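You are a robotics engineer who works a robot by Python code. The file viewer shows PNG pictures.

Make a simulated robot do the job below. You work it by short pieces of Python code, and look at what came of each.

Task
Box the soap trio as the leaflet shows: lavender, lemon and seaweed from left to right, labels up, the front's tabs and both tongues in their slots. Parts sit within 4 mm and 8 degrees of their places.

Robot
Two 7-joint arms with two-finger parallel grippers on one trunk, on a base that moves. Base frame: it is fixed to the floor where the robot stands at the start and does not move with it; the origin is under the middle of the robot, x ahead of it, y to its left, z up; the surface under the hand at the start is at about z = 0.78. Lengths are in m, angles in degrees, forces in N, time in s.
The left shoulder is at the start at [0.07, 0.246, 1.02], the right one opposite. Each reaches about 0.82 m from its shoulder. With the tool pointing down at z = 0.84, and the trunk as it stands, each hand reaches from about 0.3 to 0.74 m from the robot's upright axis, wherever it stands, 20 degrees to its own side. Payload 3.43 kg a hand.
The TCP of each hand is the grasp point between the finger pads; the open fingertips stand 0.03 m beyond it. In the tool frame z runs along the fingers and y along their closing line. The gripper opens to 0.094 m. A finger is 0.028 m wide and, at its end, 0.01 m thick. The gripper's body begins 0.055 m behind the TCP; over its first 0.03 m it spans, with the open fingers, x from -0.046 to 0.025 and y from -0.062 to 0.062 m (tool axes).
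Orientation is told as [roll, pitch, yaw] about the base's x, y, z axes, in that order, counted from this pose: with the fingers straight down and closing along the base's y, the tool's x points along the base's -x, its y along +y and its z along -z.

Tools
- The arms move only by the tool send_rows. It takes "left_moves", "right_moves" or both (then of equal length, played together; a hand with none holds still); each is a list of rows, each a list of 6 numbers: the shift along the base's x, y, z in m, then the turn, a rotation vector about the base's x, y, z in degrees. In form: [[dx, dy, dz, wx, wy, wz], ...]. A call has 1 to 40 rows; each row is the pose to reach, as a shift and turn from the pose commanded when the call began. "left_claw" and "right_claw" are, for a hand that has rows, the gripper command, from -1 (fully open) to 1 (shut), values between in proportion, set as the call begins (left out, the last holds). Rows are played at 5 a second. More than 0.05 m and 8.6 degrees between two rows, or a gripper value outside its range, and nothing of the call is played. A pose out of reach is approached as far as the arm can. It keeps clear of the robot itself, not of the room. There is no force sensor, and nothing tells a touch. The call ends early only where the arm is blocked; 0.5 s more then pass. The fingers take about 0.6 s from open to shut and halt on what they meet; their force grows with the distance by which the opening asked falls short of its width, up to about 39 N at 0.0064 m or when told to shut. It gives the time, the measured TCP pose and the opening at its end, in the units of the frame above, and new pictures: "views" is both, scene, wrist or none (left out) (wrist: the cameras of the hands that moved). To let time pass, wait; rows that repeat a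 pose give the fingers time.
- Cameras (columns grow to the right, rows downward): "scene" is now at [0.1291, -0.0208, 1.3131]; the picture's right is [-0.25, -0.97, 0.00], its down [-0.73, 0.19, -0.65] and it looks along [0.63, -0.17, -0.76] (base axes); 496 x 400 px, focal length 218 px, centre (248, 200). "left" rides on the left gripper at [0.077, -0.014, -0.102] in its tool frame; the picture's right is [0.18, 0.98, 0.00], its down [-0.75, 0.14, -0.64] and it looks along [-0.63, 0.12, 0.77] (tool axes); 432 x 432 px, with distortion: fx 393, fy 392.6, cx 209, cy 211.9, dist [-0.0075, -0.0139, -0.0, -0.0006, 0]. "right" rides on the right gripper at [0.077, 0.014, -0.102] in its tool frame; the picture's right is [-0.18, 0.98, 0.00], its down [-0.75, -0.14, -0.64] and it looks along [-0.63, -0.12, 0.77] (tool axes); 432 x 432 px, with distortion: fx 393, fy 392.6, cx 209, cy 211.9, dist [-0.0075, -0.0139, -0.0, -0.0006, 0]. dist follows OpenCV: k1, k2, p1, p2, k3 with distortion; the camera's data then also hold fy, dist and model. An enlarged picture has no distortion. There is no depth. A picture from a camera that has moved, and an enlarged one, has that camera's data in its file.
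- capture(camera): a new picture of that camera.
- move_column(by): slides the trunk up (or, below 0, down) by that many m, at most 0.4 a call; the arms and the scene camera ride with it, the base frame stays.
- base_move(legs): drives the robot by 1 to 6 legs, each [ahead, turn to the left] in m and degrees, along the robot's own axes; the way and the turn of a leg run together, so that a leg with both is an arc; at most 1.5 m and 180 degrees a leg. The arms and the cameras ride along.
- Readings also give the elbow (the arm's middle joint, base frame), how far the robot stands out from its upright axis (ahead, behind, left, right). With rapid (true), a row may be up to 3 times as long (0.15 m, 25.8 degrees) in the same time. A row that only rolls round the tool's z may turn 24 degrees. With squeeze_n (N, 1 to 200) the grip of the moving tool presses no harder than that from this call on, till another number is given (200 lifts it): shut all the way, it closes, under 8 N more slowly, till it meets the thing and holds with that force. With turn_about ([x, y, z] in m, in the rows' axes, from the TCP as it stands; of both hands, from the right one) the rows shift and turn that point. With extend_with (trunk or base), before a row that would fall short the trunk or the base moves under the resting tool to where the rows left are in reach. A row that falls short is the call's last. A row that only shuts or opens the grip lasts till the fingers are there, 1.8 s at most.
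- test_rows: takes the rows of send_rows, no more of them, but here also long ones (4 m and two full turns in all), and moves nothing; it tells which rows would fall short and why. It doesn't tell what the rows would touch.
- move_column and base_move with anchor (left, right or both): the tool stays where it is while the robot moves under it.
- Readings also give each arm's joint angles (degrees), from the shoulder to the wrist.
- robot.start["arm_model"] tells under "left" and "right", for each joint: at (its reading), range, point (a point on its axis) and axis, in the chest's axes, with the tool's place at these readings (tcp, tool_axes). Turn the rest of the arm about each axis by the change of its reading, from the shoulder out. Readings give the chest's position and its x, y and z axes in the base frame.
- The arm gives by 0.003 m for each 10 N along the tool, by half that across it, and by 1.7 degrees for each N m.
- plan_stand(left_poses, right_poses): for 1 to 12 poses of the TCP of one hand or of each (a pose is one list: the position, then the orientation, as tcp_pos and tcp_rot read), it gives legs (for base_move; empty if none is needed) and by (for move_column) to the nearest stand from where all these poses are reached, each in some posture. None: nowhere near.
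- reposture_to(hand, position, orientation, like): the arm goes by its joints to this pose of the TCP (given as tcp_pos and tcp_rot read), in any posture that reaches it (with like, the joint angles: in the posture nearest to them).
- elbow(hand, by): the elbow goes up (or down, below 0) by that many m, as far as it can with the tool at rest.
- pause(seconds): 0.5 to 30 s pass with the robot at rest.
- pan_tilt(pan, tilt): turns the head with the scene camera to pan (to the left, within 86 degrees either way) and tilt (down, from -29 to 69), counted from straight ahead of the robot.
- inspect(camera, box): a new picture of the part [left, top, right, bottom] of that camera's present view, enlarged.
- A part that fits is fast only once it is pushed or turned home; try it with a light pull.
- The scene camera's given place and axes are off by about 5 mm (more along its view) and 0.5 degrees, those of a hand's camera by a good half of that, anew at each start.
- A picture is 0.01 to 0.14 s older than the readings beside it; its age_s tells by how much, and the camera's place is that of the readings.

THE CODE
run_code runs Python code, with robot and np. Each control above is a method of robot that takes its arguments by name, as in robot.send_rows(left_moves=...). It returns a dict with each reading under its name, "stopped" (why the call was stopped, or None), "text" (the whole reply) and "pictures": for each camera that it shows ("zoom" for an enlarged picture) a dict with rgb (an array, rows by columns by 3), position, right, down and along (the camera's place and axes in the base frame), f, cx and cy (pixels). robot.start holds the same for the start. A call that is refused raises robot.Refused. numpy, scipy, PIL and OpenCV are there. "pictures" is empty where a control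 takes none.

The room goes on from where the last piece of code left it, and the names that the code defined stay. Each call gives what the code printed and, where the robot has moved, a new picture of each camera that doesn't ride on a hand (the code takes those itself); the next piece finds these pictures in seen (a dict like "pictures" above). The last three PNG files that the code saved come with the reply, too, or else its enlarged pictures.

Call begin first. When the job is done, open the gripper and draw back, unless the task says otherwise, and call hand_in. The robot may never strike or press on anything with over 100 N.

Request:
begin()

```text
The code runs in /workdir/runs/start0.
time: 0.0
left_tcp_pos: [0.4417, 0.1117, 1.094]
left_tcp_rot: [0.0, 0.0, 0.0]
left_width: 0.0938
left_joint angles: [169.6, 8.7, 29.6, 92.7, 17.7, -99.2, 60.5]
left_elbow: [0.1459, 0.2729, 1.2985]
right_tcp_pos: [0.3799, -0.1899, 1.0209]
right_tcp_rot: [0.0, 0.0, 0.1]
right_width: 0.0941
right_joint angles: [169.6, 39.8, 36.5, 119.6, -9.6, -95.9, 75.4]
right_elbow: [0.1361, -0.417, 1.2434]
trunk travel left (down, up): [-0.6, 0.24]
robot x, y, heading: [-0.0013, -0.0007, 0.0]
stands out: [0.5, 0.272, 0.343, 0.495]
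chest position: [-0.0002, -0.0019, 1.0206]
chest axes: [[1.0, 0.0, -0.0001], [0.0, 1.0, 0.0001], [0.0001, -0.0001, 1.0]]
head pan, tilt: [-14.8, 49.2]
at 0 s; pictures: scene
```

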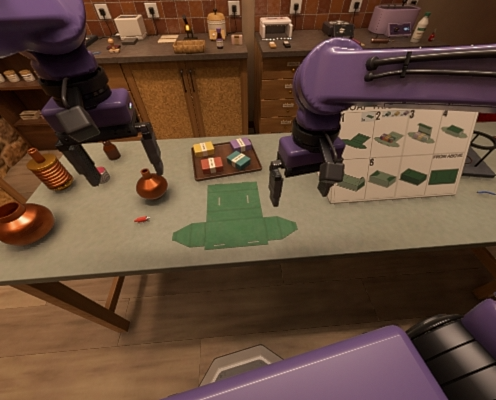

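```python
from PIL import Image
import json
print({k:v for k,v in robot.start.items() if k not in('pictures','text')})
def save(p,name,scale=1):
    im=Image.fromarray(np.asarray(p['rgb']).astype(np.uint8))
    if scale!=1: im=im.resize((int(im.width*scale),int(im.height*scale)),Image.LANCZOS)
    im.save(name)
r=robot.inspect(camera='scene',box=[320,90,485,215]); 
z=r['pictures']['zoom']; print({k:v for k,v in z.items() if k!='rgb'}, z['rgb'].shape); save(z,'a.png')
r=robot.inspect(camera='scene',box=[160,125,310,260]); save(r['pictures']['zoom'],'b.png')
```

```text
{'stopped': None, 'time': 0.0, 'left_tcp_pos': [0.4417, 0.1117, 1.094], 'left_tcp_rot': [0.0, 0.0, 0.0], 'left_width': 0.0938, 'left_joint angles': [169.6, 8.7, 29.6, 92.7, 17.7, -99.2, 60.5], 'left_elbow': [0.1459, 0.2729, 1.2985], 'right_tcp_pos': [0.3799, -0.1899, 1.0209], 'right_tcp_rot': [0.0, 0.0, 0.1], 'right_width': 0.0941, 'right_joint angles': [169.6, 39.8, 36.5, 119.6, -9.6, -95.9, 75.4], 'right_elbow': [0.1361, -0.417, 1.2434], 'trunk travel left (down, up)': [-0.6, 0.24], 'robot x, y, heading': [-0.0013, -0.0007, 0.0], 'stands out': [0.5, 0.272, 0.343, 0.495], 'chest position': [-0.0002, -0.0019, 1.0206], 'chest axes': [[1.0, 0.0, -0.0001], [0.0, 1.0, 0.0001], [0.0001, -0.0001, 1.0]], 'head pan, tilt': [-14.8, 49.2], 'arm_model': {'left': {'at': [169.6, 8.68, 29.65, 92.74, 17.68, -99.18, 60.45], 'range': [[-66.0, 170.0], [-23.0, 147.0], [-147.0, 147.0], [2.0, 144.0], [-164.0, 164.0], [-164.0, 164.0], [-172.0, 172.0]], 'point': [[0.0699, 0.1771, 0.0001], [0.0699, 0.2463, 0.0001], [0.0854, 0.2595, 0.0845], [0.1473, 0.2756, 0.2791], [0.2457, 0.2263, 0.2939], [0.441, 0.1136, 0.2644], [0.4411, 0.1136, 0.2094]], 'axis': [[0.0, -1.0, 0.0001], [-0.9836, 0.0, 0.1804], [-0.1784, -0.151, -0.9723], [0.4628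, 0.8591, -0.2184], [-0.8588, 0.4956, 0.1298], [-0.7536, -0.4273, 0.4995], [-0.0009, 0.0, 1.0]], 'slides': [False, False, False, False, False, False, False], 'tcp': [0.4412, 0.1136, 0.0744], 'tool_axes': [[-1.0, -0.0004, -0.0009], [-0.0004, 1.0, 0.0], [0.0009, 0.0, -1.0]]}, 'right': {'at': [169.6, 39.84, 36.53, 119.61, -9.59, -95.86, 75.36], 'range': [[-66.0, 170.0], [-23.0, 147.0], [-147.0, 147.0], [2.0, 144.0], [-164.0, 164.0], [-164.0, 164.0], [-172.0, 172.0]], 'point': [[0.0699, -0.177, 0.0001], [0.0699, -0.2462, 0.0001], [0.0819, -0.3019, 0.0657], [0.1355, -0.4181, 0.2256], [0.2243, -0.3515, 0.2299], [0.3786, -0.1892, 0.1906], [0.3786, -0.1892, 0.1356]], 'axis': [[0.0, -1.0, 0.0001], [0.9836, 0.0, -0.1804], [0.1385, -0.6405, 0.7553], [-0.4927, 0.617, 0.6136], [0.6785, 0.7139, -0.1731], [0.8386, -0.2175, -0.4994], [0.0009, -0.0001, -1.0]], 'slides': [False, False, False, False, False, False, False], 'tcp': [0.3788, -0.1892, 0.0006], 'tool_axes': [[-1.0, -0.0017, -0.0009], [-0.0017, 1.0, -0.0001], [0.0009, -0.0001, -1.0]]}}}
{'position': array([ 0.1291, -0.0208,  1.3131]), 'right': array([-0.2549, -0.967 ,  0.    ]), 'down': array([-0.7323,  0.1931, -0.653 ]), 'along': array([ 0.6314, -0.1664, -0.7574]), 'f': 654.0, 'cx': -216.4, 'cy': 342.8, 'age_s': 0.132} (400, 496, 3)
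at 0 s; pictures: a.png, b.png
```

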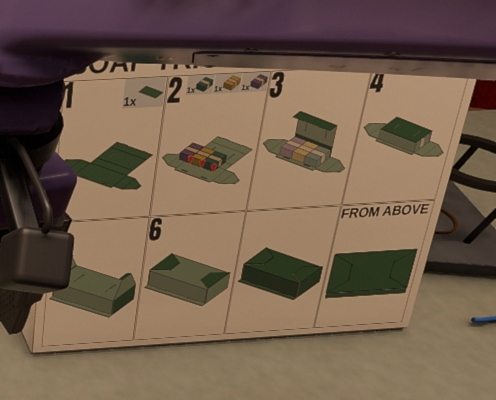

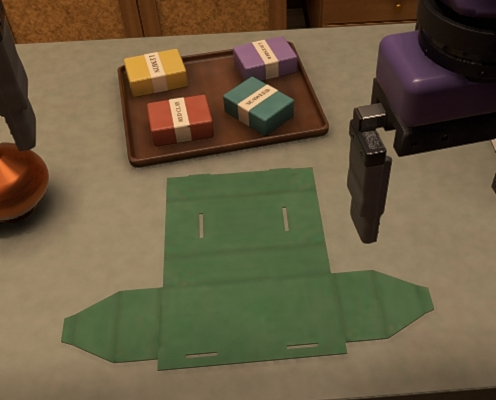

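```python
def zoom(cam,box,name):
    r=robot.inspect(camera=cam,box=box); z=r['pictures']['zoom']; save(z,name); return z
ims=[]
for box in ([337,110,400,160],[395,105,470,160],[330,155,400,205],[395,155,470,200]):
    z=robot.inspect(camera='scene',box=box)['pictures']['zoom']; ims.append(z['rgb'])
big=np.vstack([np.hstack(ims[:2]),np.hstack(ims[2:])]); Image.fromarray(big.astype(np.uint8)).save('a.png')
l=robot.capture(camera='left')['pictures']['left']; rr=robot.capture(camera='right')['pictures']['right']
save(l,'b.png');save(rr,'c.png')
print({k:v for k,v in l.items() if k!='rgb'})
```

```text
{'position': array([0.3639, 0.0987, 1.1944]), 'right': array([-1.846e-01,  9.828e-01,  7.000e-04]), 'down': array([0.7524, 0.1408, 0.6434]), 'along': array([ 0.6323,  0.1193, -0.7654]), 'f': 393.0, 'cx': 209.0, 'cy': 211.9, 'fy': 392.6, 'dist': array([-0.0075, -0.0139, -0.    , -0.0006,  0.    ]), 'model': 'radial', 'age_s': 0.122}
at 0 s; pictures: a.png, b.png, c.png
```

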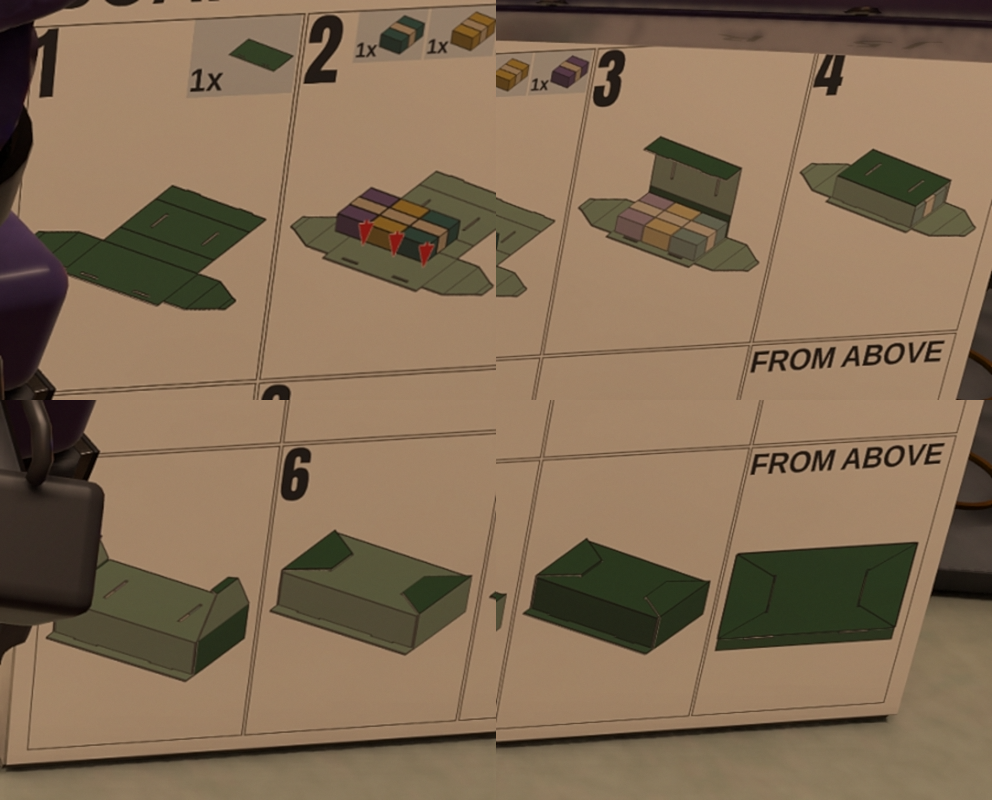

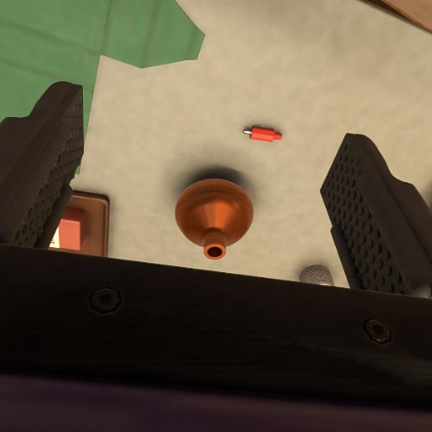

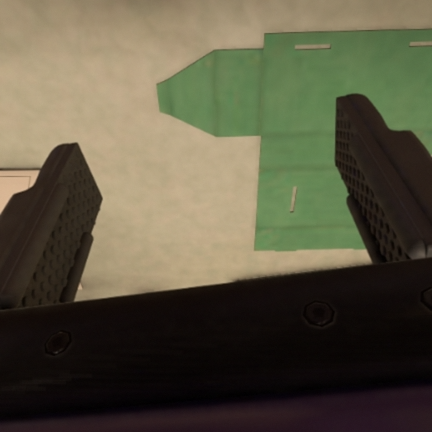

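```python
import cv2
from scipy.spatial.transform import Rotation as Rot
np.set_printoptions(precision=4,suppress=True,linewidth=160)
def ray(p,u,v):
    x=(u-p['cx'])/p['f']; y=(v-p['cy'])/p.get('fy',p['f'])
    if 'dist' in p and p['dist'] is not None:
        K=np.array([[p['f'],0,p['cx']],[0,p.get('fy',p['f']),p['cy']],[0,0,1.]])
        x,y=cv2.undistortPoints(np.array([[[u,v]]],float),K,np.array(p['dist'],float))[0,0]
    d=np.array(p['along'])+x*np.array(p['right'])+y*np.array(p['down'])
    return np.array(p['position']),d/np.linalg.norm(d)
def onz(p,u,v,z):
    o,d=ray(p,u,v); return o+d*(z-o[2])/d[2]
def proj(p,P):
    P=np.atleast_2d(P)-np.array(p['position'])
    c=np.stack([P@np.array(p['right']),P@np.array(p['down']),P@np.array(p['along'])],1)
    K=np.array([[p['f'],0,p['cx']],[0,p.get('fy',p['f']),p['cy']],[0,0,1.]])
    d=np.array(p['dist'],float) if 'dist' in p else np.zeros(5)
    return cv2.projectPoints(c,np.zeros(3),np.zeros(3),K,d)[0][:,0]
def tri(obs):
    A=np.zeros((3,3));b=np.zeros(3)
    for p,u,v in obs:
        o,d=ray(p,u,v); M=np.eye(3)-np.outer(d,d); A+=M;b+=M@o
    X=np.linalg.solve(A,b)
    res=[np.linalg.norm(np.cross(X-ray(p,u,v)[0],ray(p,u,v)[1])) for p,u,v in obs]
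    return X,np.array(res)
s0=robot.start['pictures']['scene']
for n,(u,v) in dict(frontL=(207,250),frontR=(267,244),backL=(208,185),backR=(257,182),tipL=(173,237),tipR=(297,227),leafL=(330,203),leafR=(457,197),tray1=(195,180),tray2=(262,169),tray3=(192,142),tray4=(250,138),funnel=(152,192),edge1=(0,285),edge2=(400,246)).items():
    print(n,onz(s0,u,v,0.78))
print(tri([(s0,207,250)]+[(l,100,55)]))
```

```text
frontL [0.4294 0.0145 0.78  ]
frontR [ 0.4054 -0.1477  0.78  ]
backL [ 0.6744 -0.0223  0.78  ]
backR [ 0.6456 -0.1893  0.78  ]
tipL [0.4942 0.1018 0.78  ]
tipR [ 0.4363 -0.2498  0.78  ]
leafL [ 0.4945 -0.3882  0.78  ]
leafR [ 0.4117 -0.8028  0.78  ]
tray1 [0.7107 0.0185 0.78  ]
tray2 [ 0.7063 -0.2263  0.78  ]
tray3 [0.9444 0.0075 0.78  ]
tray4 [ 0.9107 -0.2357  0.78  ]
funnel [0.6894 0.1632 0.78  ]
edge1 [0.4639 0.5116 0.78  ]
edge2 [ 0.3068 -0.4977  0.78  ]
(array([0.5386, 0.0065, 0.6449]), array([0.034, 0.034]))
at 0 s; pictures: none, as the robot has not moved
```

```python
S={}
def upd(r):
    for k in ('left_tcp_pos','left_tcp_rot','right_tcp_pos','right_tcp_rot','left_width','right_width','time','left_joint angles','right_joint angles','left_elbow','right_elbow'):
        if k in r: S[k]=r[k]
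    return r
upd(robot.start)
r=upd(robot.send_rows(right_moves=[[0,0,0.04*i,0,0,0] for i in range(1,4)]))
print(r['text'])
r=upd(robot.pan_tilt(pan=-55,tilt=35))
```

```text
time: 1.2
left_tcp_pos: [0.4418, 0.1117, 1.0939]
left_tcp_rot: [0.0, -0.1, 0.0]
left_width: 0.0938
left_joint angles: [169.6, 8.7, 29.6, 92.8, 17.6, -99.1, 60.4]
left_elbow: [0.1502, 0.2752, 1.3007]
right_tcp_pos: [0.3776, -0.1875, 1.1396]
right_tcp_rot: [0.0, -0.1, 0.1]
right_width: 0.0941
right_joint angles: [165.9, 40.3, 52.1, 102.0, 7.9, -125.1, 91.1]
right_elbow: [0.1454, -0.417, 1.2441]
right joints allow a turn about the tool's z of: [80.0, -310.0]
trunk travel left (down, up): [-0.6, 0.24]
robot x, y, heading: [-0.0013, -0.0007, 0.0]
stands out: [0.5, 0.272, 0.343, 0.495]
chest position: [-0.0003, -0.0018, 1.0211]
chest axes: [[1.0, 0.0, 0.0], [0.0, 1.0, 0.0], [0.0, 0.0, 1.0]]
head pan, tilt: [-14.8, 49.2]
at 3 s; pictures: scene
```

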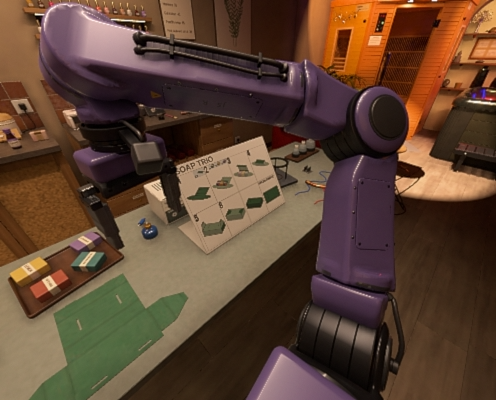

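```python
def zgrid(cam,boxes,name,cols=2):
    ims=[np.asarray(robot.inspect(camera=cam,box=b)['pictures']['zoom']['rgb']) for b in boxes]
    while len(ims)%cols: ims.append(np.zeros_like(ims[0]))
    big=np.vstack([np.hstack(ims[i:i+cols]) for i in range(0,len(ims),cols)])
    Image.fromarray(big.astype(np.uint8)).save(name)
zgrid('scene',[[170,150,245,210],[220,135,295,195],[185,195,260,255],[220,170,295,230]],'a.png')
```

```text
at 3 s; pictures: a.png
```

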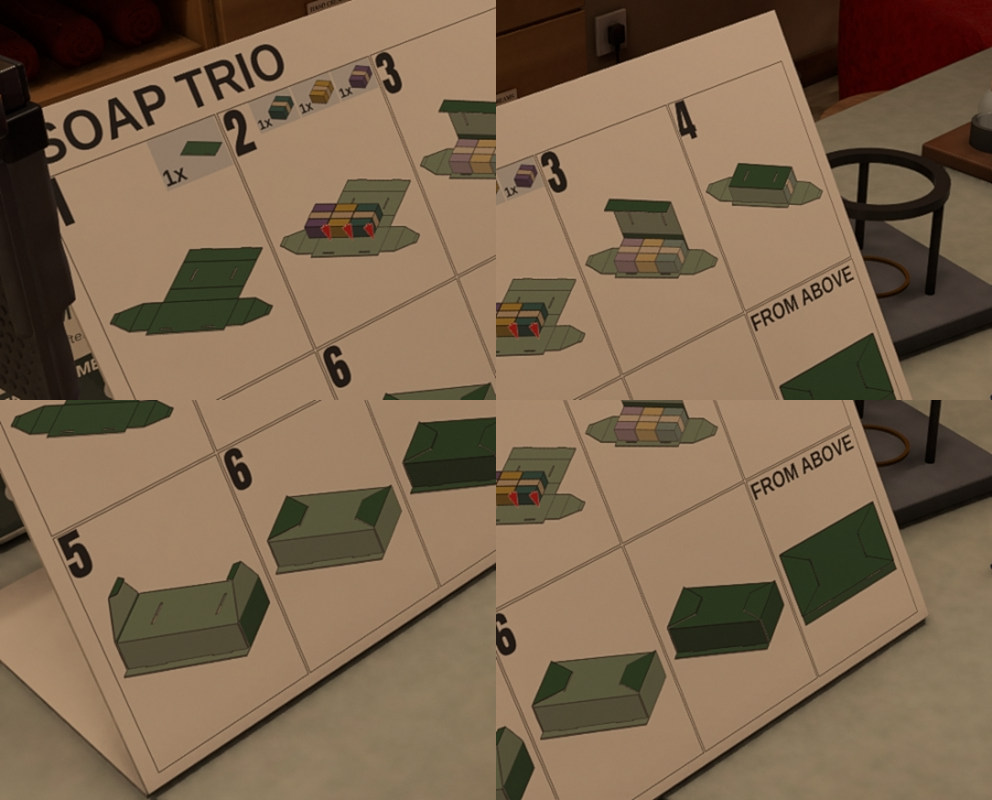

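```python
R0=np.diag([-1.,1,-1])
def Rm(rpy): return Rot.from_euler('xyz',rpy,degrees=True).as_matrix()@R0
def rpy_of(R): return Rot.from_matrix(R@R0.T).as_euler('xyz',degrees=True)
CMD={}
def sync(h=None):
    for hh in ([h] if h else ['left','right']):
        CMD[hh]=(np.array(S[hh+'_tcp_pos'],float),Rm(S[hh+'_tcp_rot']))
sync()
def interp(p0,Ra,p1,Rb,step,astep,n=None):
    rv=Rot.from_matrix(Rb@Ra.T).as_rotvec()
    if n is None: n=max(1,int(np.ceil(max(np.linalg.norm(p1-p0)/step,np.degrees(np.linalg.norm(rv))/astep)-1e-9)))
    return [(p0+(p1-p0)*i/n,Rot.from_rotvec(rv*i/n).as_matrix()@Ra) for i in range(1,n+1)]
def path(h,wps,step=0.03,astep=7):
    p,R=CMD[h]; out=[]
    for w in wps:
        p1=np.array(w[0],float); R1=R if (len(w)<2 or w[1] is None) else (np.array(w[1]) if np.shape(w[1])==(3,3) else Rm(w[1]))
        out+=interp(p,R,p1,R1,step,astep); p,R=p1,R1
    return out
def rows_of(h,poses):
    p,R=CMD[h]
    return [list(map(float,np.r_[q-p,np.degrees(Rot.from_matrix(Q@R.T).as_rotvec())])) for q,Q in poses]
def play(L=None,Rr=None,lc=None,rc=None,views=None,quiet=False,**kw):
    n=max(len(L or []),len(Rr or []))
    if L: L=L+[L[-1]]*(n-len(L))
    if Rr: Rr=Rr+[Rr[-1]]*(n-len(Rr))
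    for i in range(0,n,40):
        a=dict(kw)
        if L:
            a['left_moves']=rows_of('left',L[i:i+40])
            if lc is not None: a['left_claw']=lc
        if Rr:
            a['right_moves']=rows_of('right',Rr[i:i+40])
            if rc is not None: a['right_claw']=rc
        if views and i+40>=n: a['views']=views
        r=upd(robot.send_rows(**a))
        if r['stopped']:
            print('STOPPED',r['stopped']); print(r['text'][:600])
            if L: sync('left')
            if Rr: sync('right')
            return r
        if L: CMD['left']=L[i:i+40][-1]
        if Rr: CMD['right']=Rr[i:i+40][-1]
    if not quiet:
        for h,x in (('left',L),('right',Rr)):
            if x: print(h,'pos',S[h+'_tcp_pos'],'err mm',np.round((np.array(S[h+'_tcp_pos'])-CMD[h][0])*1000,1),'rot',S[h+'_tcp_rot'],'w',S[h+'_width'],'t',S['time'])
    return r
def go(h,wps,claw=None,step=0.03,astep=7,**kw):
    ps=path(h,wps,step,astep)
    return play(L=ps,lc=claw,**kw) if h=='left' else play(Rr=ps,rc=claw,**kw)
def test(h,wps,step=0.05,astep=8):
    ps=path(h,wps,step,astep)
    if len(ps)>40: ps=path(h,wps,0.2,30)
    r=robot.test_rows(**{h+'_moves':rows_of(h,ps)}); print(r['text']); return r
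def cap(c): return robot.capture(camera=c)['pictures'][c]
s1=seen['scene']
for uv in [(208,254),(285,202)]: print(onz(s1,*uv,0.78))
test('right',[((0.33,-0.4,1.14),(0,0,-10)),((0.36,-0.56,1.08),(0,-35,-10))])
```

```text
[ 0.4899 -0.398   0.78  ]
[ 0.4182 -0.8081  0.78  ]
right hand would fall short: row 4, 5, 6, 7, 8, 9, 10 (row 4: joint 1, 6 at its end (1 is at the shoulder); short by 0.026 m and 1.0 degrees; another posture of the arm reaches the last pose; with extend_with the robot looks for a place from which the rows are in reach)
at 3 s; pictures: scene
```

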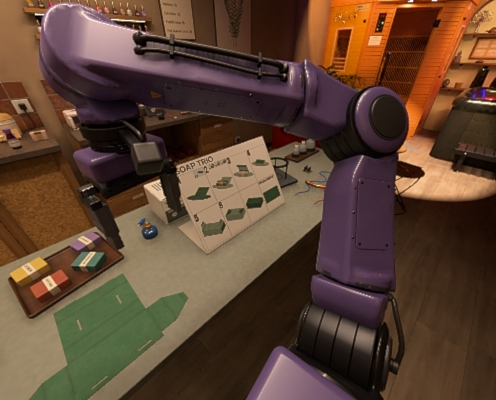

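```python
test('right',[((0.38,-0.25,1.05),(0,-20,-10)),((0.36,-0.5,1.0),(0,-40,-10))])
test('right',[((0.38,-0.25,1.05),(0,-20,-10)),((0.36,-0.45,1.0),(0,-40,-25))])
```

```text
every row is in reach
every row is in reach
at 3 s; pictures: scene
```

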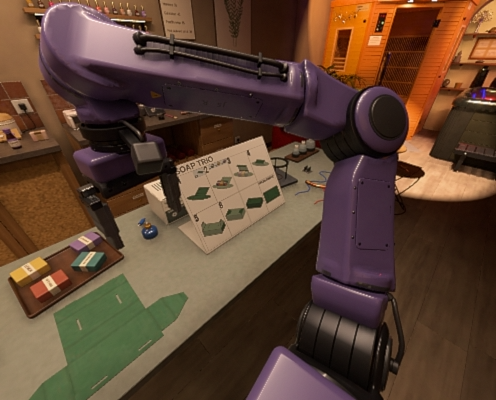

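```python
r=go('right',[((0.38,-0.25,1.05),(0,-20,-10)),((0.36,-0.5,1.0),(0,-40,-10))],step=0.04,astep=8)
p=cap('right'); save(p,'a.png',2)
```

```text
right pos [0.3599, -0.501, 0.9997] err mm [-0.1 -1.  -0.3] rot [-0.1, -40.3, -10.0] w 0.0941 t 5.4
at 5 s; pictures: scene, a.png
```

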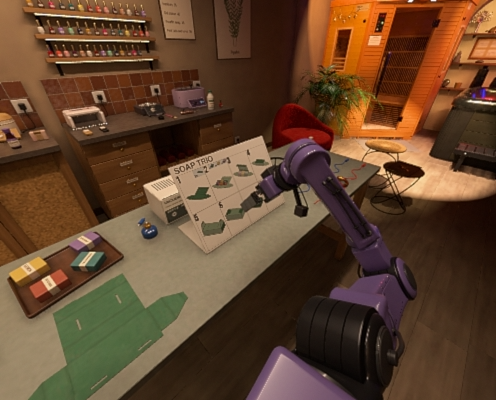

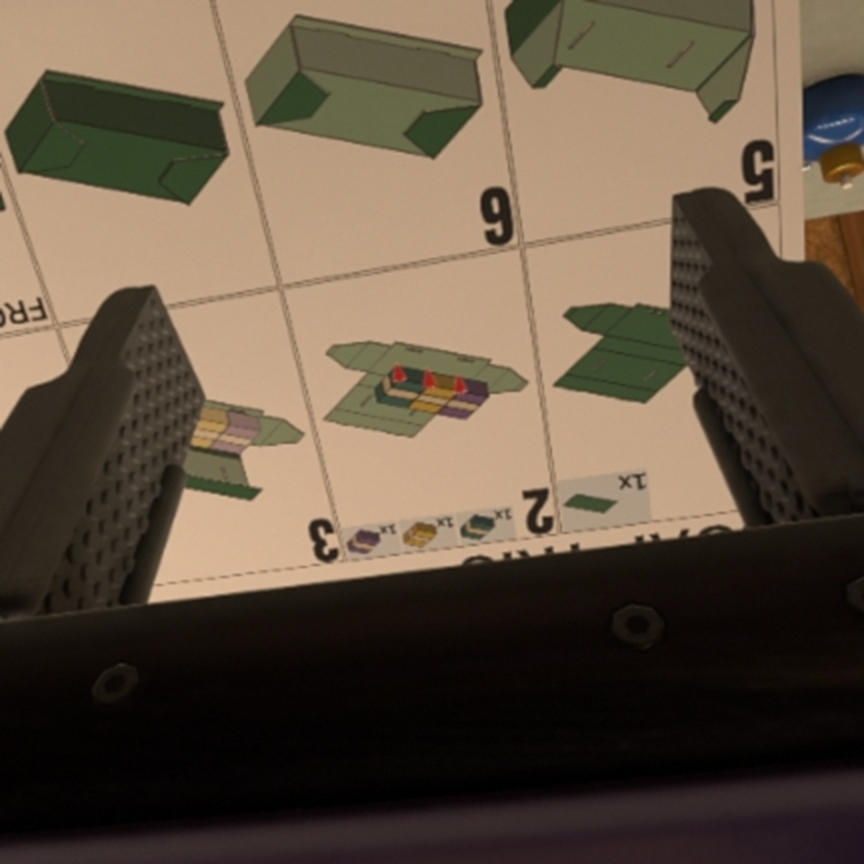

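```python
def zrot(cam,boxes,name,cols=2):
    ims=[np.asarray(robot.inspect(camera=cam,box=b)['pictures']['zoom']['rgb'])[::-1,::-1] for b in boxes]
    while len(ims)%cols: ims.append(np.zeros_like(ims[0]))
    big=np.vstack([np.hstack(ims[i:i+cols]) for i in range(0,len(ims),cols)])
    Image.fromarray(big.astype(np.uint8)).save(name)
zrot('right',[[155,145,270,260],[115,0,245,100],[245,0,385,100],[0,10,125,120]],'a.png')
r=go('right',[((0.345,-0.6,1.03),(0,-40,-10))])
p=cap('right'); Image.fromarray(np.asarray(p['rgb'])[::-1,::-1]).resize((864,864),Image.LANCZOS).save('b.png')
```

```text
right pos [0.3449, -0.601, 1.0308] err mm [-0.1 -1.   0.8] rot [0.0, -40.3, -10.0] w 0.0941 t 6.9
at 7 s; pictures: scene, a.png, b.png
```

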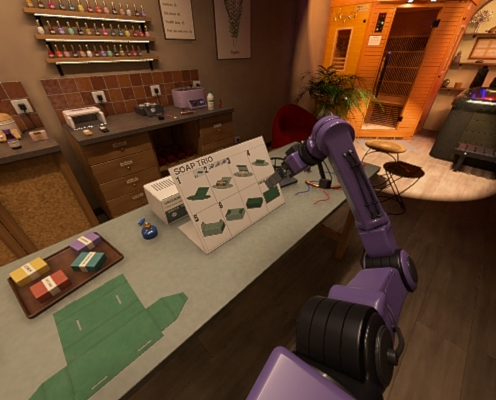

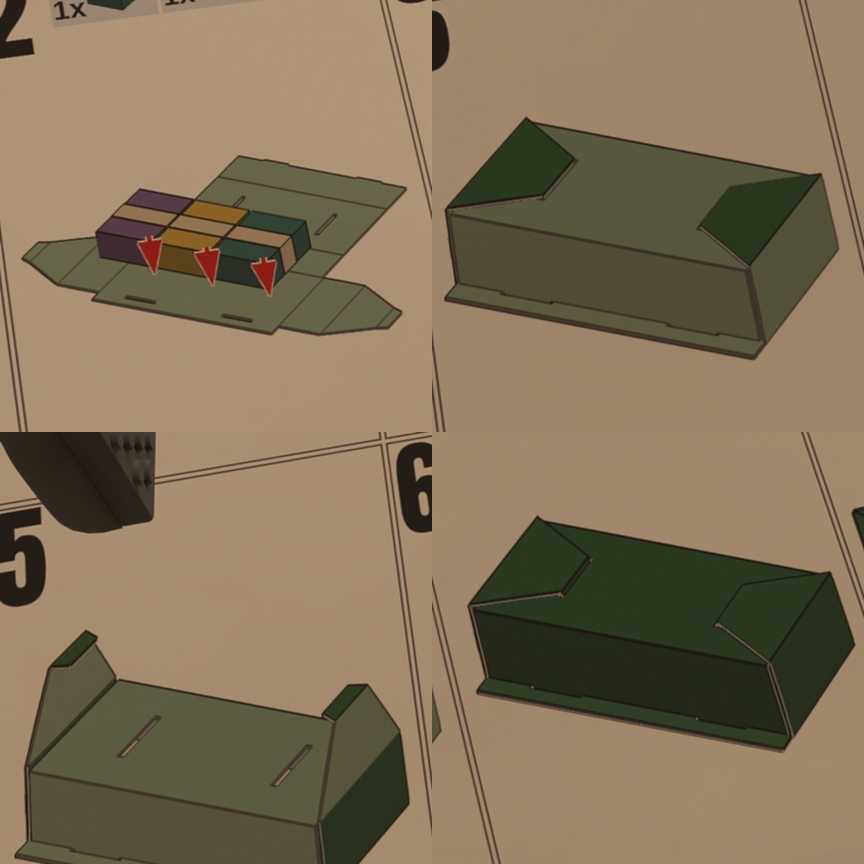

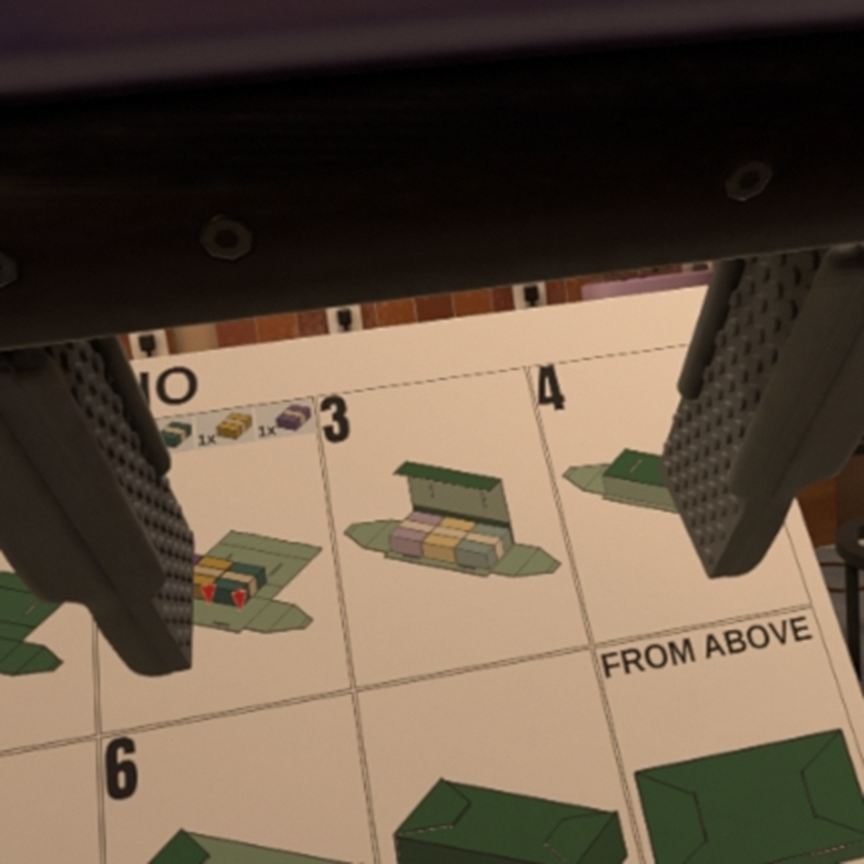

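```python
def zr1(cam,box):
    return np.asarray(robot.inspect(camera=cam,box=box)['pictures']['zoom']['rgb'])[::-1,::-1]
A=zr1('right',[145,115,265,235])
r=go('right',[((0.335,-0.68,1.0),(0,-40,-10))])
p=cap('right'); Image.fromarray(np.asarray(p['rgb'])[::-1,::-1]).resize((864,864),Image.LANCZOS).save('b.png')
Image.fromarray(A).resize((864,864),Image.LANCZOS).save('a.png')
```

```text
right pos [0.3349, -0.6828, 1.0026] err mm [-0.1 -2.8  2.6] rot [0.1, -40.1, -9.8] w 0.0941 t 8.1
at 8 s; pictures: scene, b.png, a.png
```

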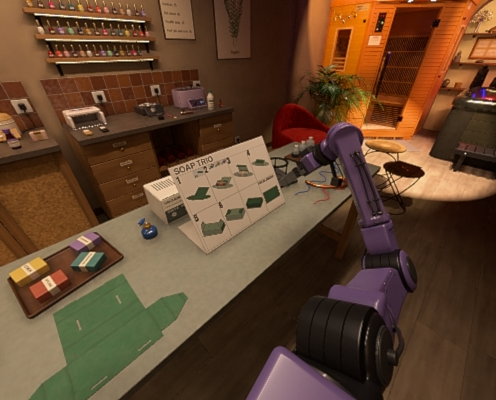

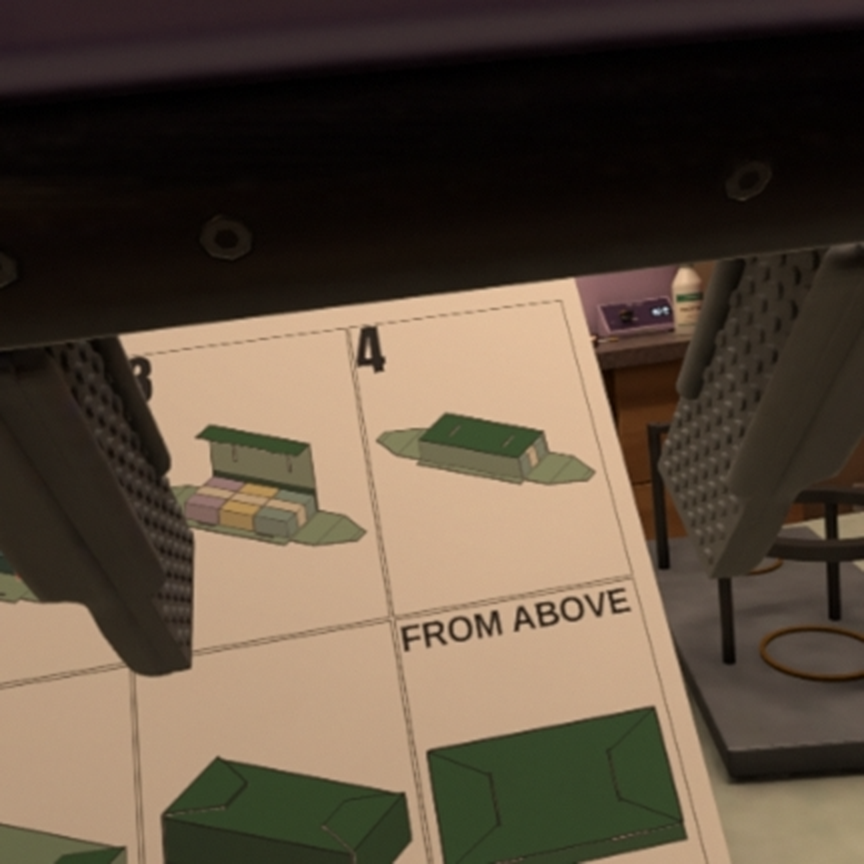

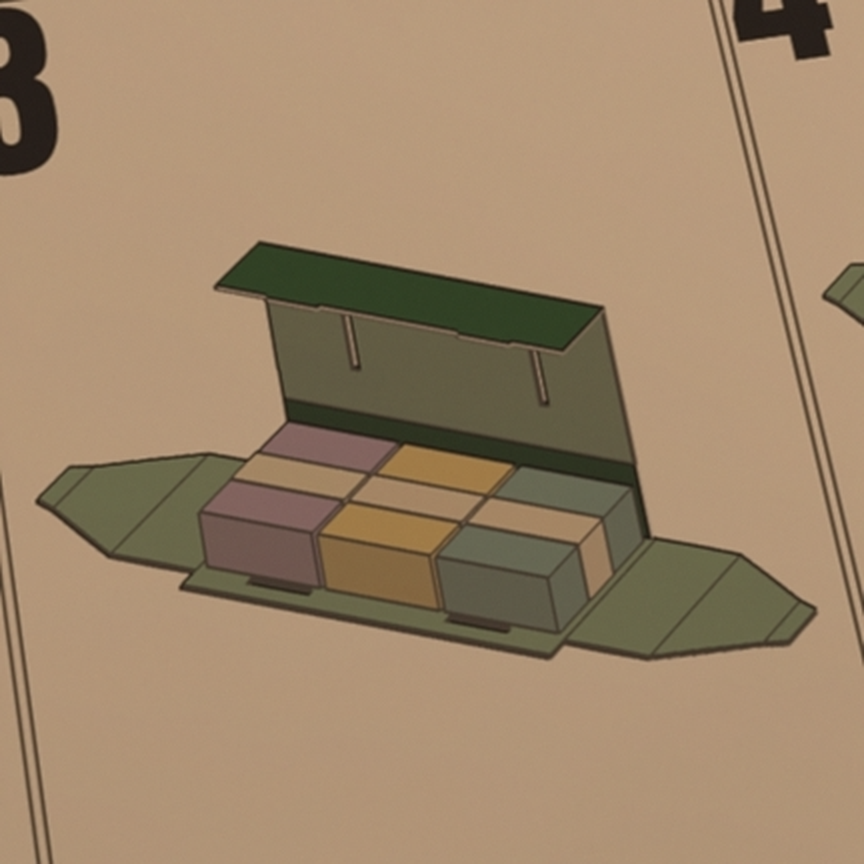

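```python
r=go('right',[((0.34,-0.45,1.02),(0,-30,-10)),((0.42,-0.2,1.02),(0,0,-9))],step=0.04)
r=upd(robot.pan_tilt(pan=-8,tilt=55))
def show(p,name,s=2):
    Image.fromarray(np.asarray(p['rgb'])[::-1,::-1]).resize((432*s,432*s),Image.LANCZOS).save(name)
p=cap('right'); show(p,'a.png')
```

```text
right pos [0.4213, -0.2003, 1.0191] err mm [ 1.3 -0.3 -0.9] rot [-0.5, 0.0, -8.9] w 0.0941 t 11.3
at 13 s; pictures: scene, a.png
```

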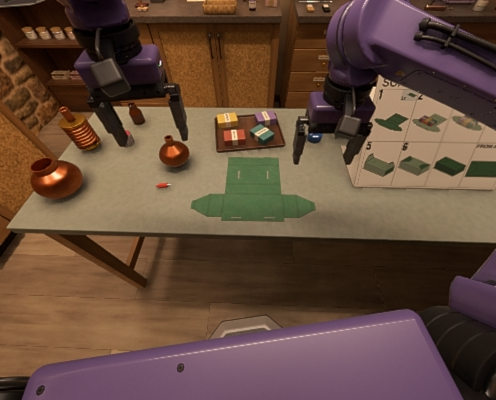

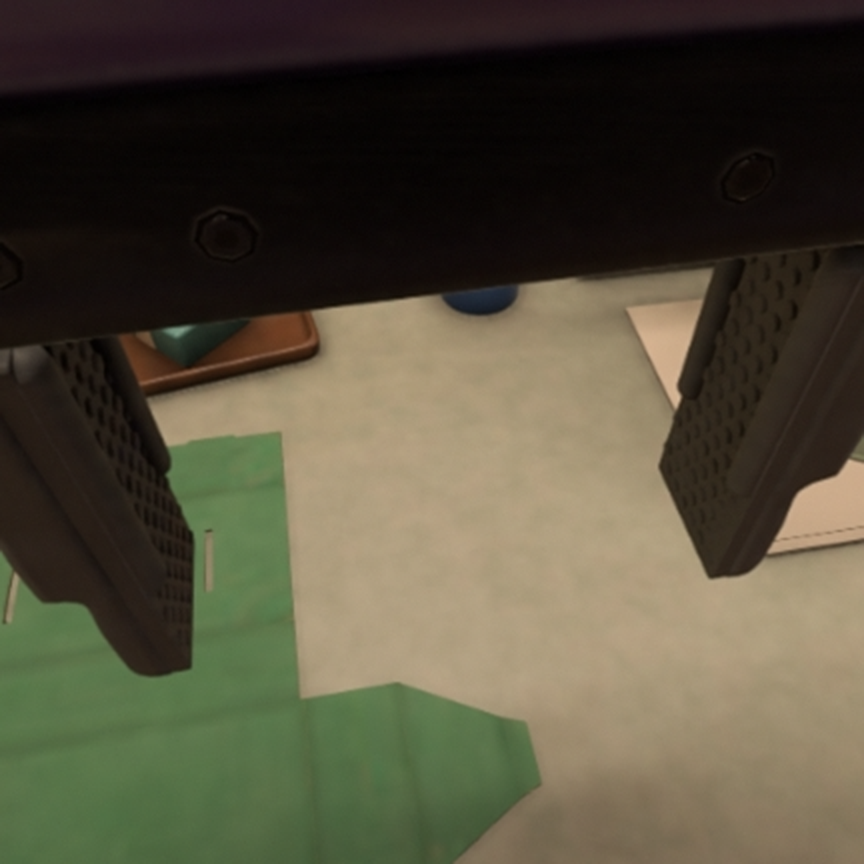

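```python
PICS=[]
def shot(h,tag=None):
    p=cap(h); p=dict(p); p['tcp']=np.array(S[h+'_tcp_pos']); p['rot']=np.array(S[h+'_tcp_rot']); p['h']=h; p['tag']=tag; PICS.append(p); return p
r=go('right',[((0.47,-0.09,0.98),(0,0,-9))]); robot.pause(seconds=0.5)
p=shot('right'); show(p,'a.png')
test('right',[((0.38,-0.09,0.9),(0,-30,-9)),((0.37,-0.09,0.84),(0,-35,-9))])
```

```text
right pos [0.4725, -0.0918, 0.9803] err mm [ 2.5 -1.8  0.3] rot [-0.3, 0.0, -8.9] w 0.0941 t 14.4
every row is in reach
at 15 s; pictures: scene, a.png
```

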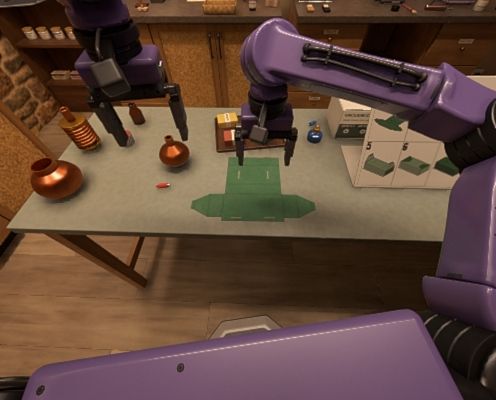

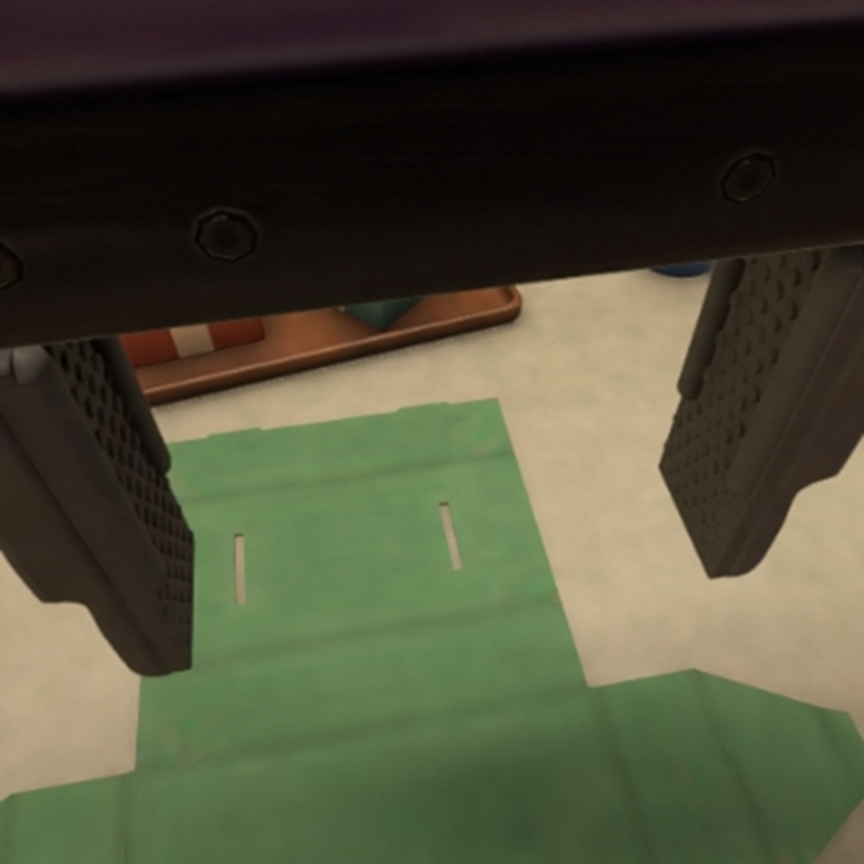

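```python
r=go('right',[((0.38,-0.09,0.9),(0,-30,-9)),((0.37,-0.09,0.845),(0,-35,-9))]); r=upd(robot.pause(seconds=0.5))
p=shot('right'); show(p,'a.png')
```

```text
right pos [0.3721, -0.0927, 0.8434] err mm [ 2.1 -2.7 -1.6] rot [0.3, -35.2, -8.8] w 0.0941 t 16.9
at 17 s; pictures: scene, a.png
```

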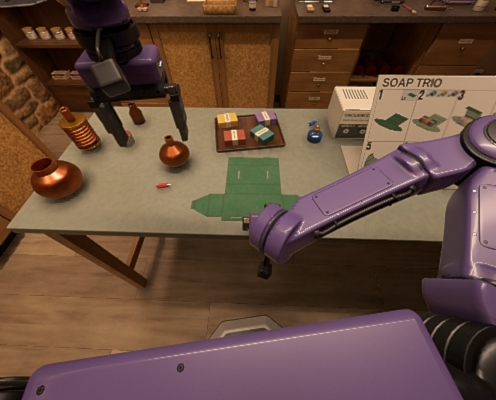

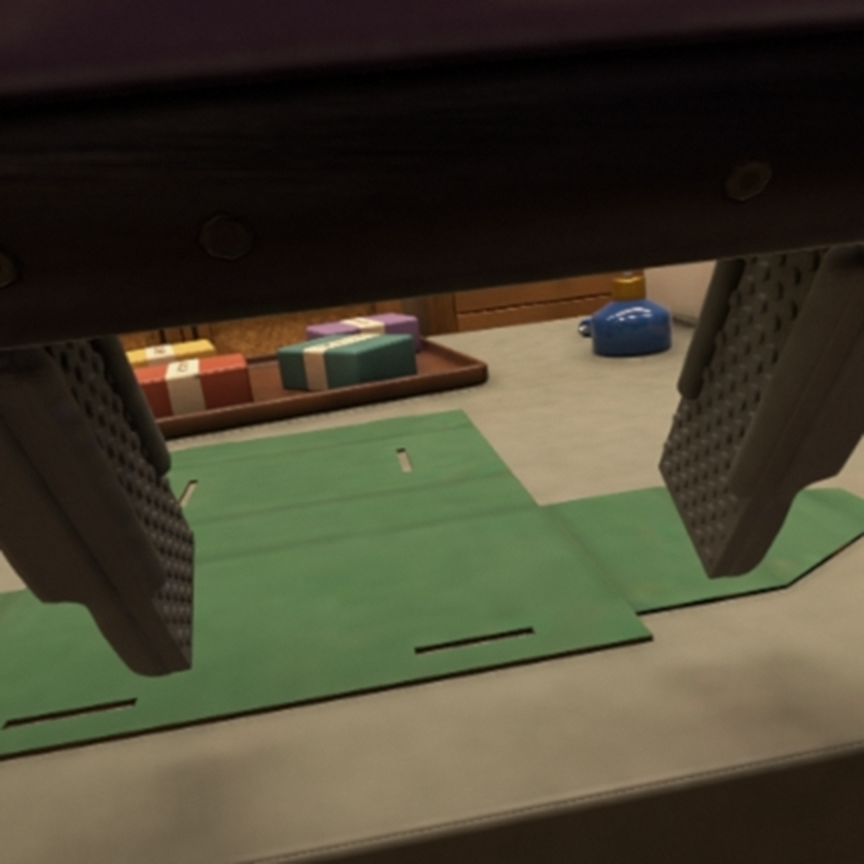

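```python
plow=p
r=go('right',[((0.42,-0.09,0.92),(0,-20,-9)),((0.66,-0.13,0.98),(0,0,-9))]); r=upd(robot.pause(seconds=0.5))
p=shot('right'); show(p,'a.png')
sc=seen['scene']
print(onz(sc,245,316,0.3),onz(sc,245,316,0.15), onz(sc,245,236,0.78),onz(sc,100,233,0.78),onz(sc,400,240,0.78))
```

```text
right pos [0.6625, -0.1333, 0.9818] err mm [ 2.5 -3.3  1.8] rot [0.2, 0.2, -8.8] w 0.0941 t 20.7
[ 0.2471 -0.015   0.3   ] [ 0.2653 -0.0156  0.15  ] [ 0.3746 -0.0372  0.78  ] [0.4363 0.3437 0.78  ] [ 0.3076 -0.4358  0.78  ]
at 21 s; pictures: scene, a.png
```

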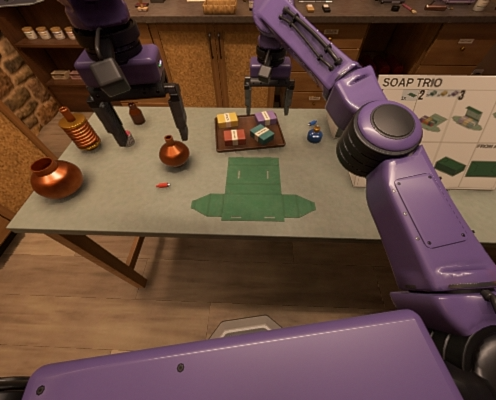

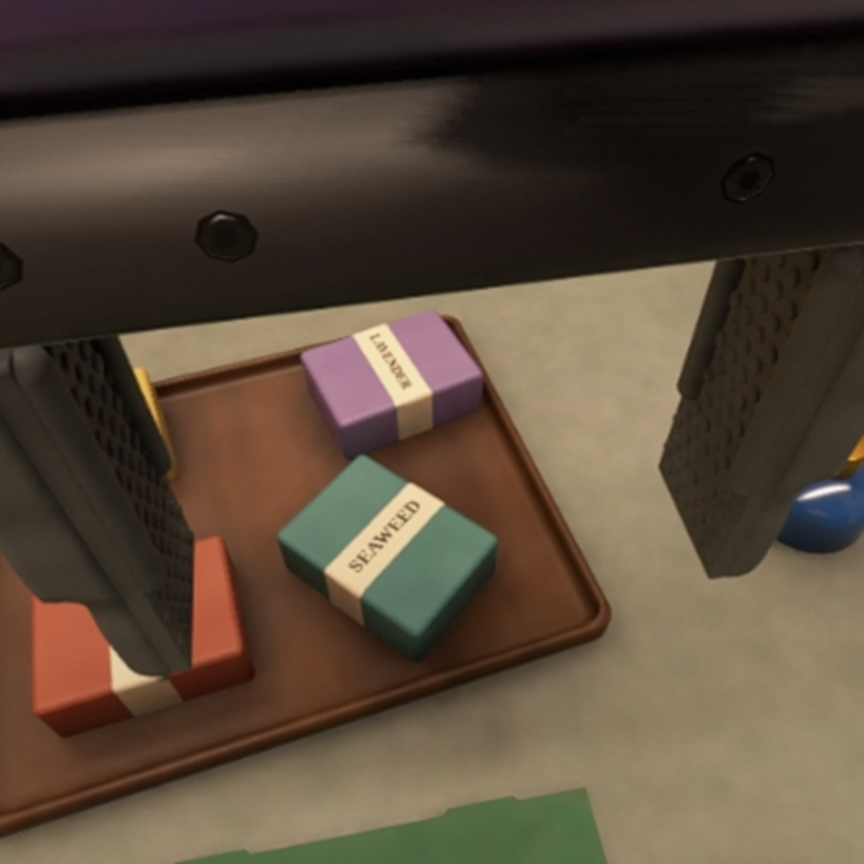

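```python
def U(u,v,s=2): # from the shown (turned, enlarged) picture to raw pixel
    return 431.5-(u+0.5)/s, 431.5-(v+0.5)/s
pt1=p
for n,c in dict(lav=[(302,353),(433,311),(483,371),(341,427)],sea=[(280,535),(364,455),(496,540),(417,630)]).items():
    Q=np.array([onz(p,*U(*uv),0.812) for uv in c]); print(n,Q.mean(0),np.linalg.norm(Q-np.roll(Q,1,0),axis=1))
r=go('right',[((0.67,-0.04,0.98),(0,0,-9))]); r=upd(robot.pause(seconds=0.5))
p=shot('right'); show(p,'a.png')
```

```text
lav [ 0.8553 -0.1744  0.812 ] [0.054  0.0719 0.0505 0.0751]
sea [ 0.7597 -0.1442  0.812 ] [0.0708 0.0525 0.0719 0.0505]
right pos [0.6624, -0.1119, 0.9819] err mm [ -7.6 -71.9   1.9] rot [0.0, 0.1, -8.8] w 0.0941 t 22.2
at 23 s; pictures: scene, a.png
```

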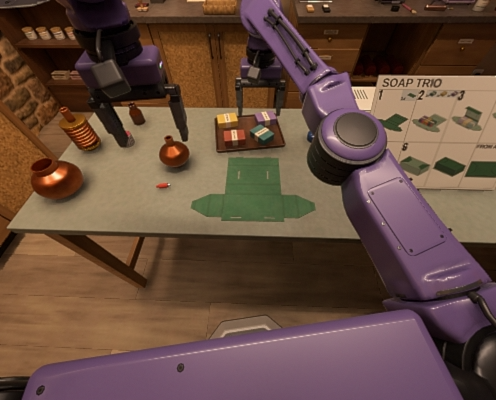

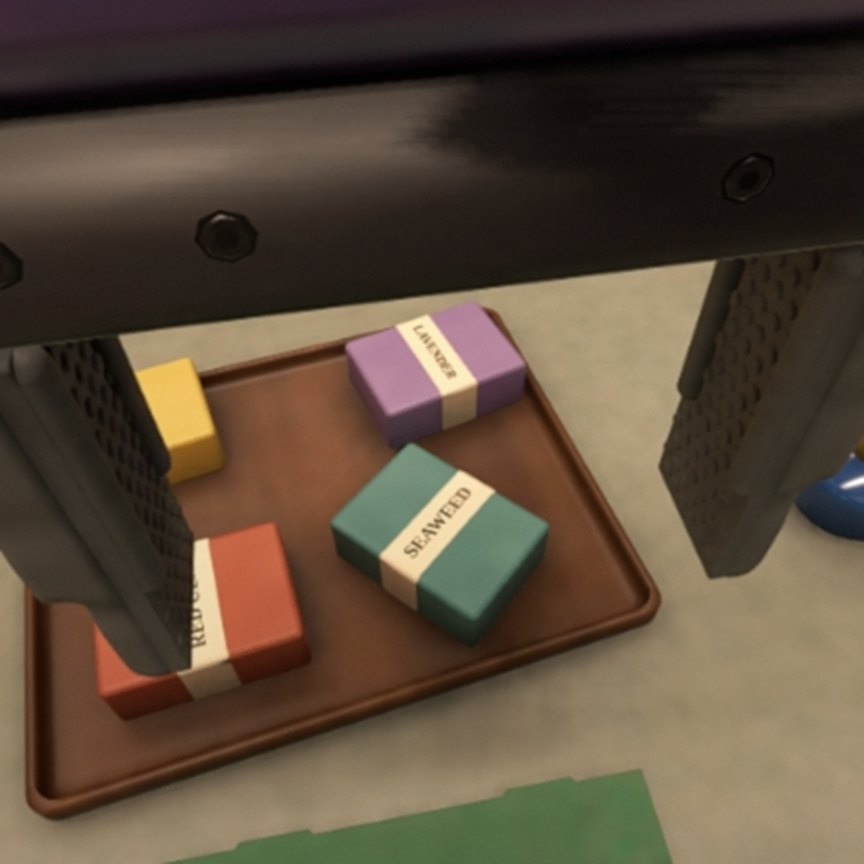

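```python
sync('right')
_play=play
def play(L=None,Rr=None,**kw):
    r=_play(L=L,Rr=Rr,**kw)
    t=r['text']
    if 'short' in t or 'reach' in t:
        print('!!',[x for x in t.split('\n') if 'short' in x or 'reach' in x])
        if L: sync('left')
        if Rr: sync('right')
    return r
r=go('right',[((0.5,-0.2,1.0),(0,0,-9))])
print(list(r.keys()))
lav=[0.855,-0.174,0.825,0,0,-9]; lem=[0.875,-0.03,0.825,0,0,-9]; sea=[0.76,-0.144,0.825,0,0,30]
put=[0.46,-0.07,0.82,0,0,81]; put2=[0.46,-0.07,0.82,0,0,-99]
for a in (dict(right_poses=[lav,lem,sea]),dict(right_poses=[lav,lem,sea,put]),dict(right_poses=[lav,sea,put],left_poses=[lem,put2])):
    print(robot.plan_stand(**a)['text'])
z=robot.inspect(camera='scene',box=[205,105,295,160])['pictures']['zoom']; save(z,'a.png',2)
```

```text
right pos [0.5014, -0.196, 1.0007] err mm [1.4 4.  0.7] rot [0.1, -0.1, -9.4] w 0.0941 t 24.9
['stopped', 'text', 'time', 'left_tcp_pos', 'left_tcp_rot', 'left_width', 'left_joint angles', 'left_elbow', 'right_tcp_pos', 'right_tcp_rot', 'right_width', 'right_joint angles', 'right_elbow', "right joints allow a turn about the tool's z of", 'trunk travel left (down, up)', 'robot x, y, heading', 'stands out', 'chest position', 'chest axes', 'head pan, tilt', 'pictures']
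legs: [[0.375, 0.0]]
by: 0.0
legs: [[0.0, -33.7], [0.2704, 0.0], [0.0, 63.7]]
by: 0.0
legs: [[0.0, 11.3], [0.3824, 0.0], [0.0, -41.3]]
by: 0.2
at 25 s; pictures: scene, a.png
```

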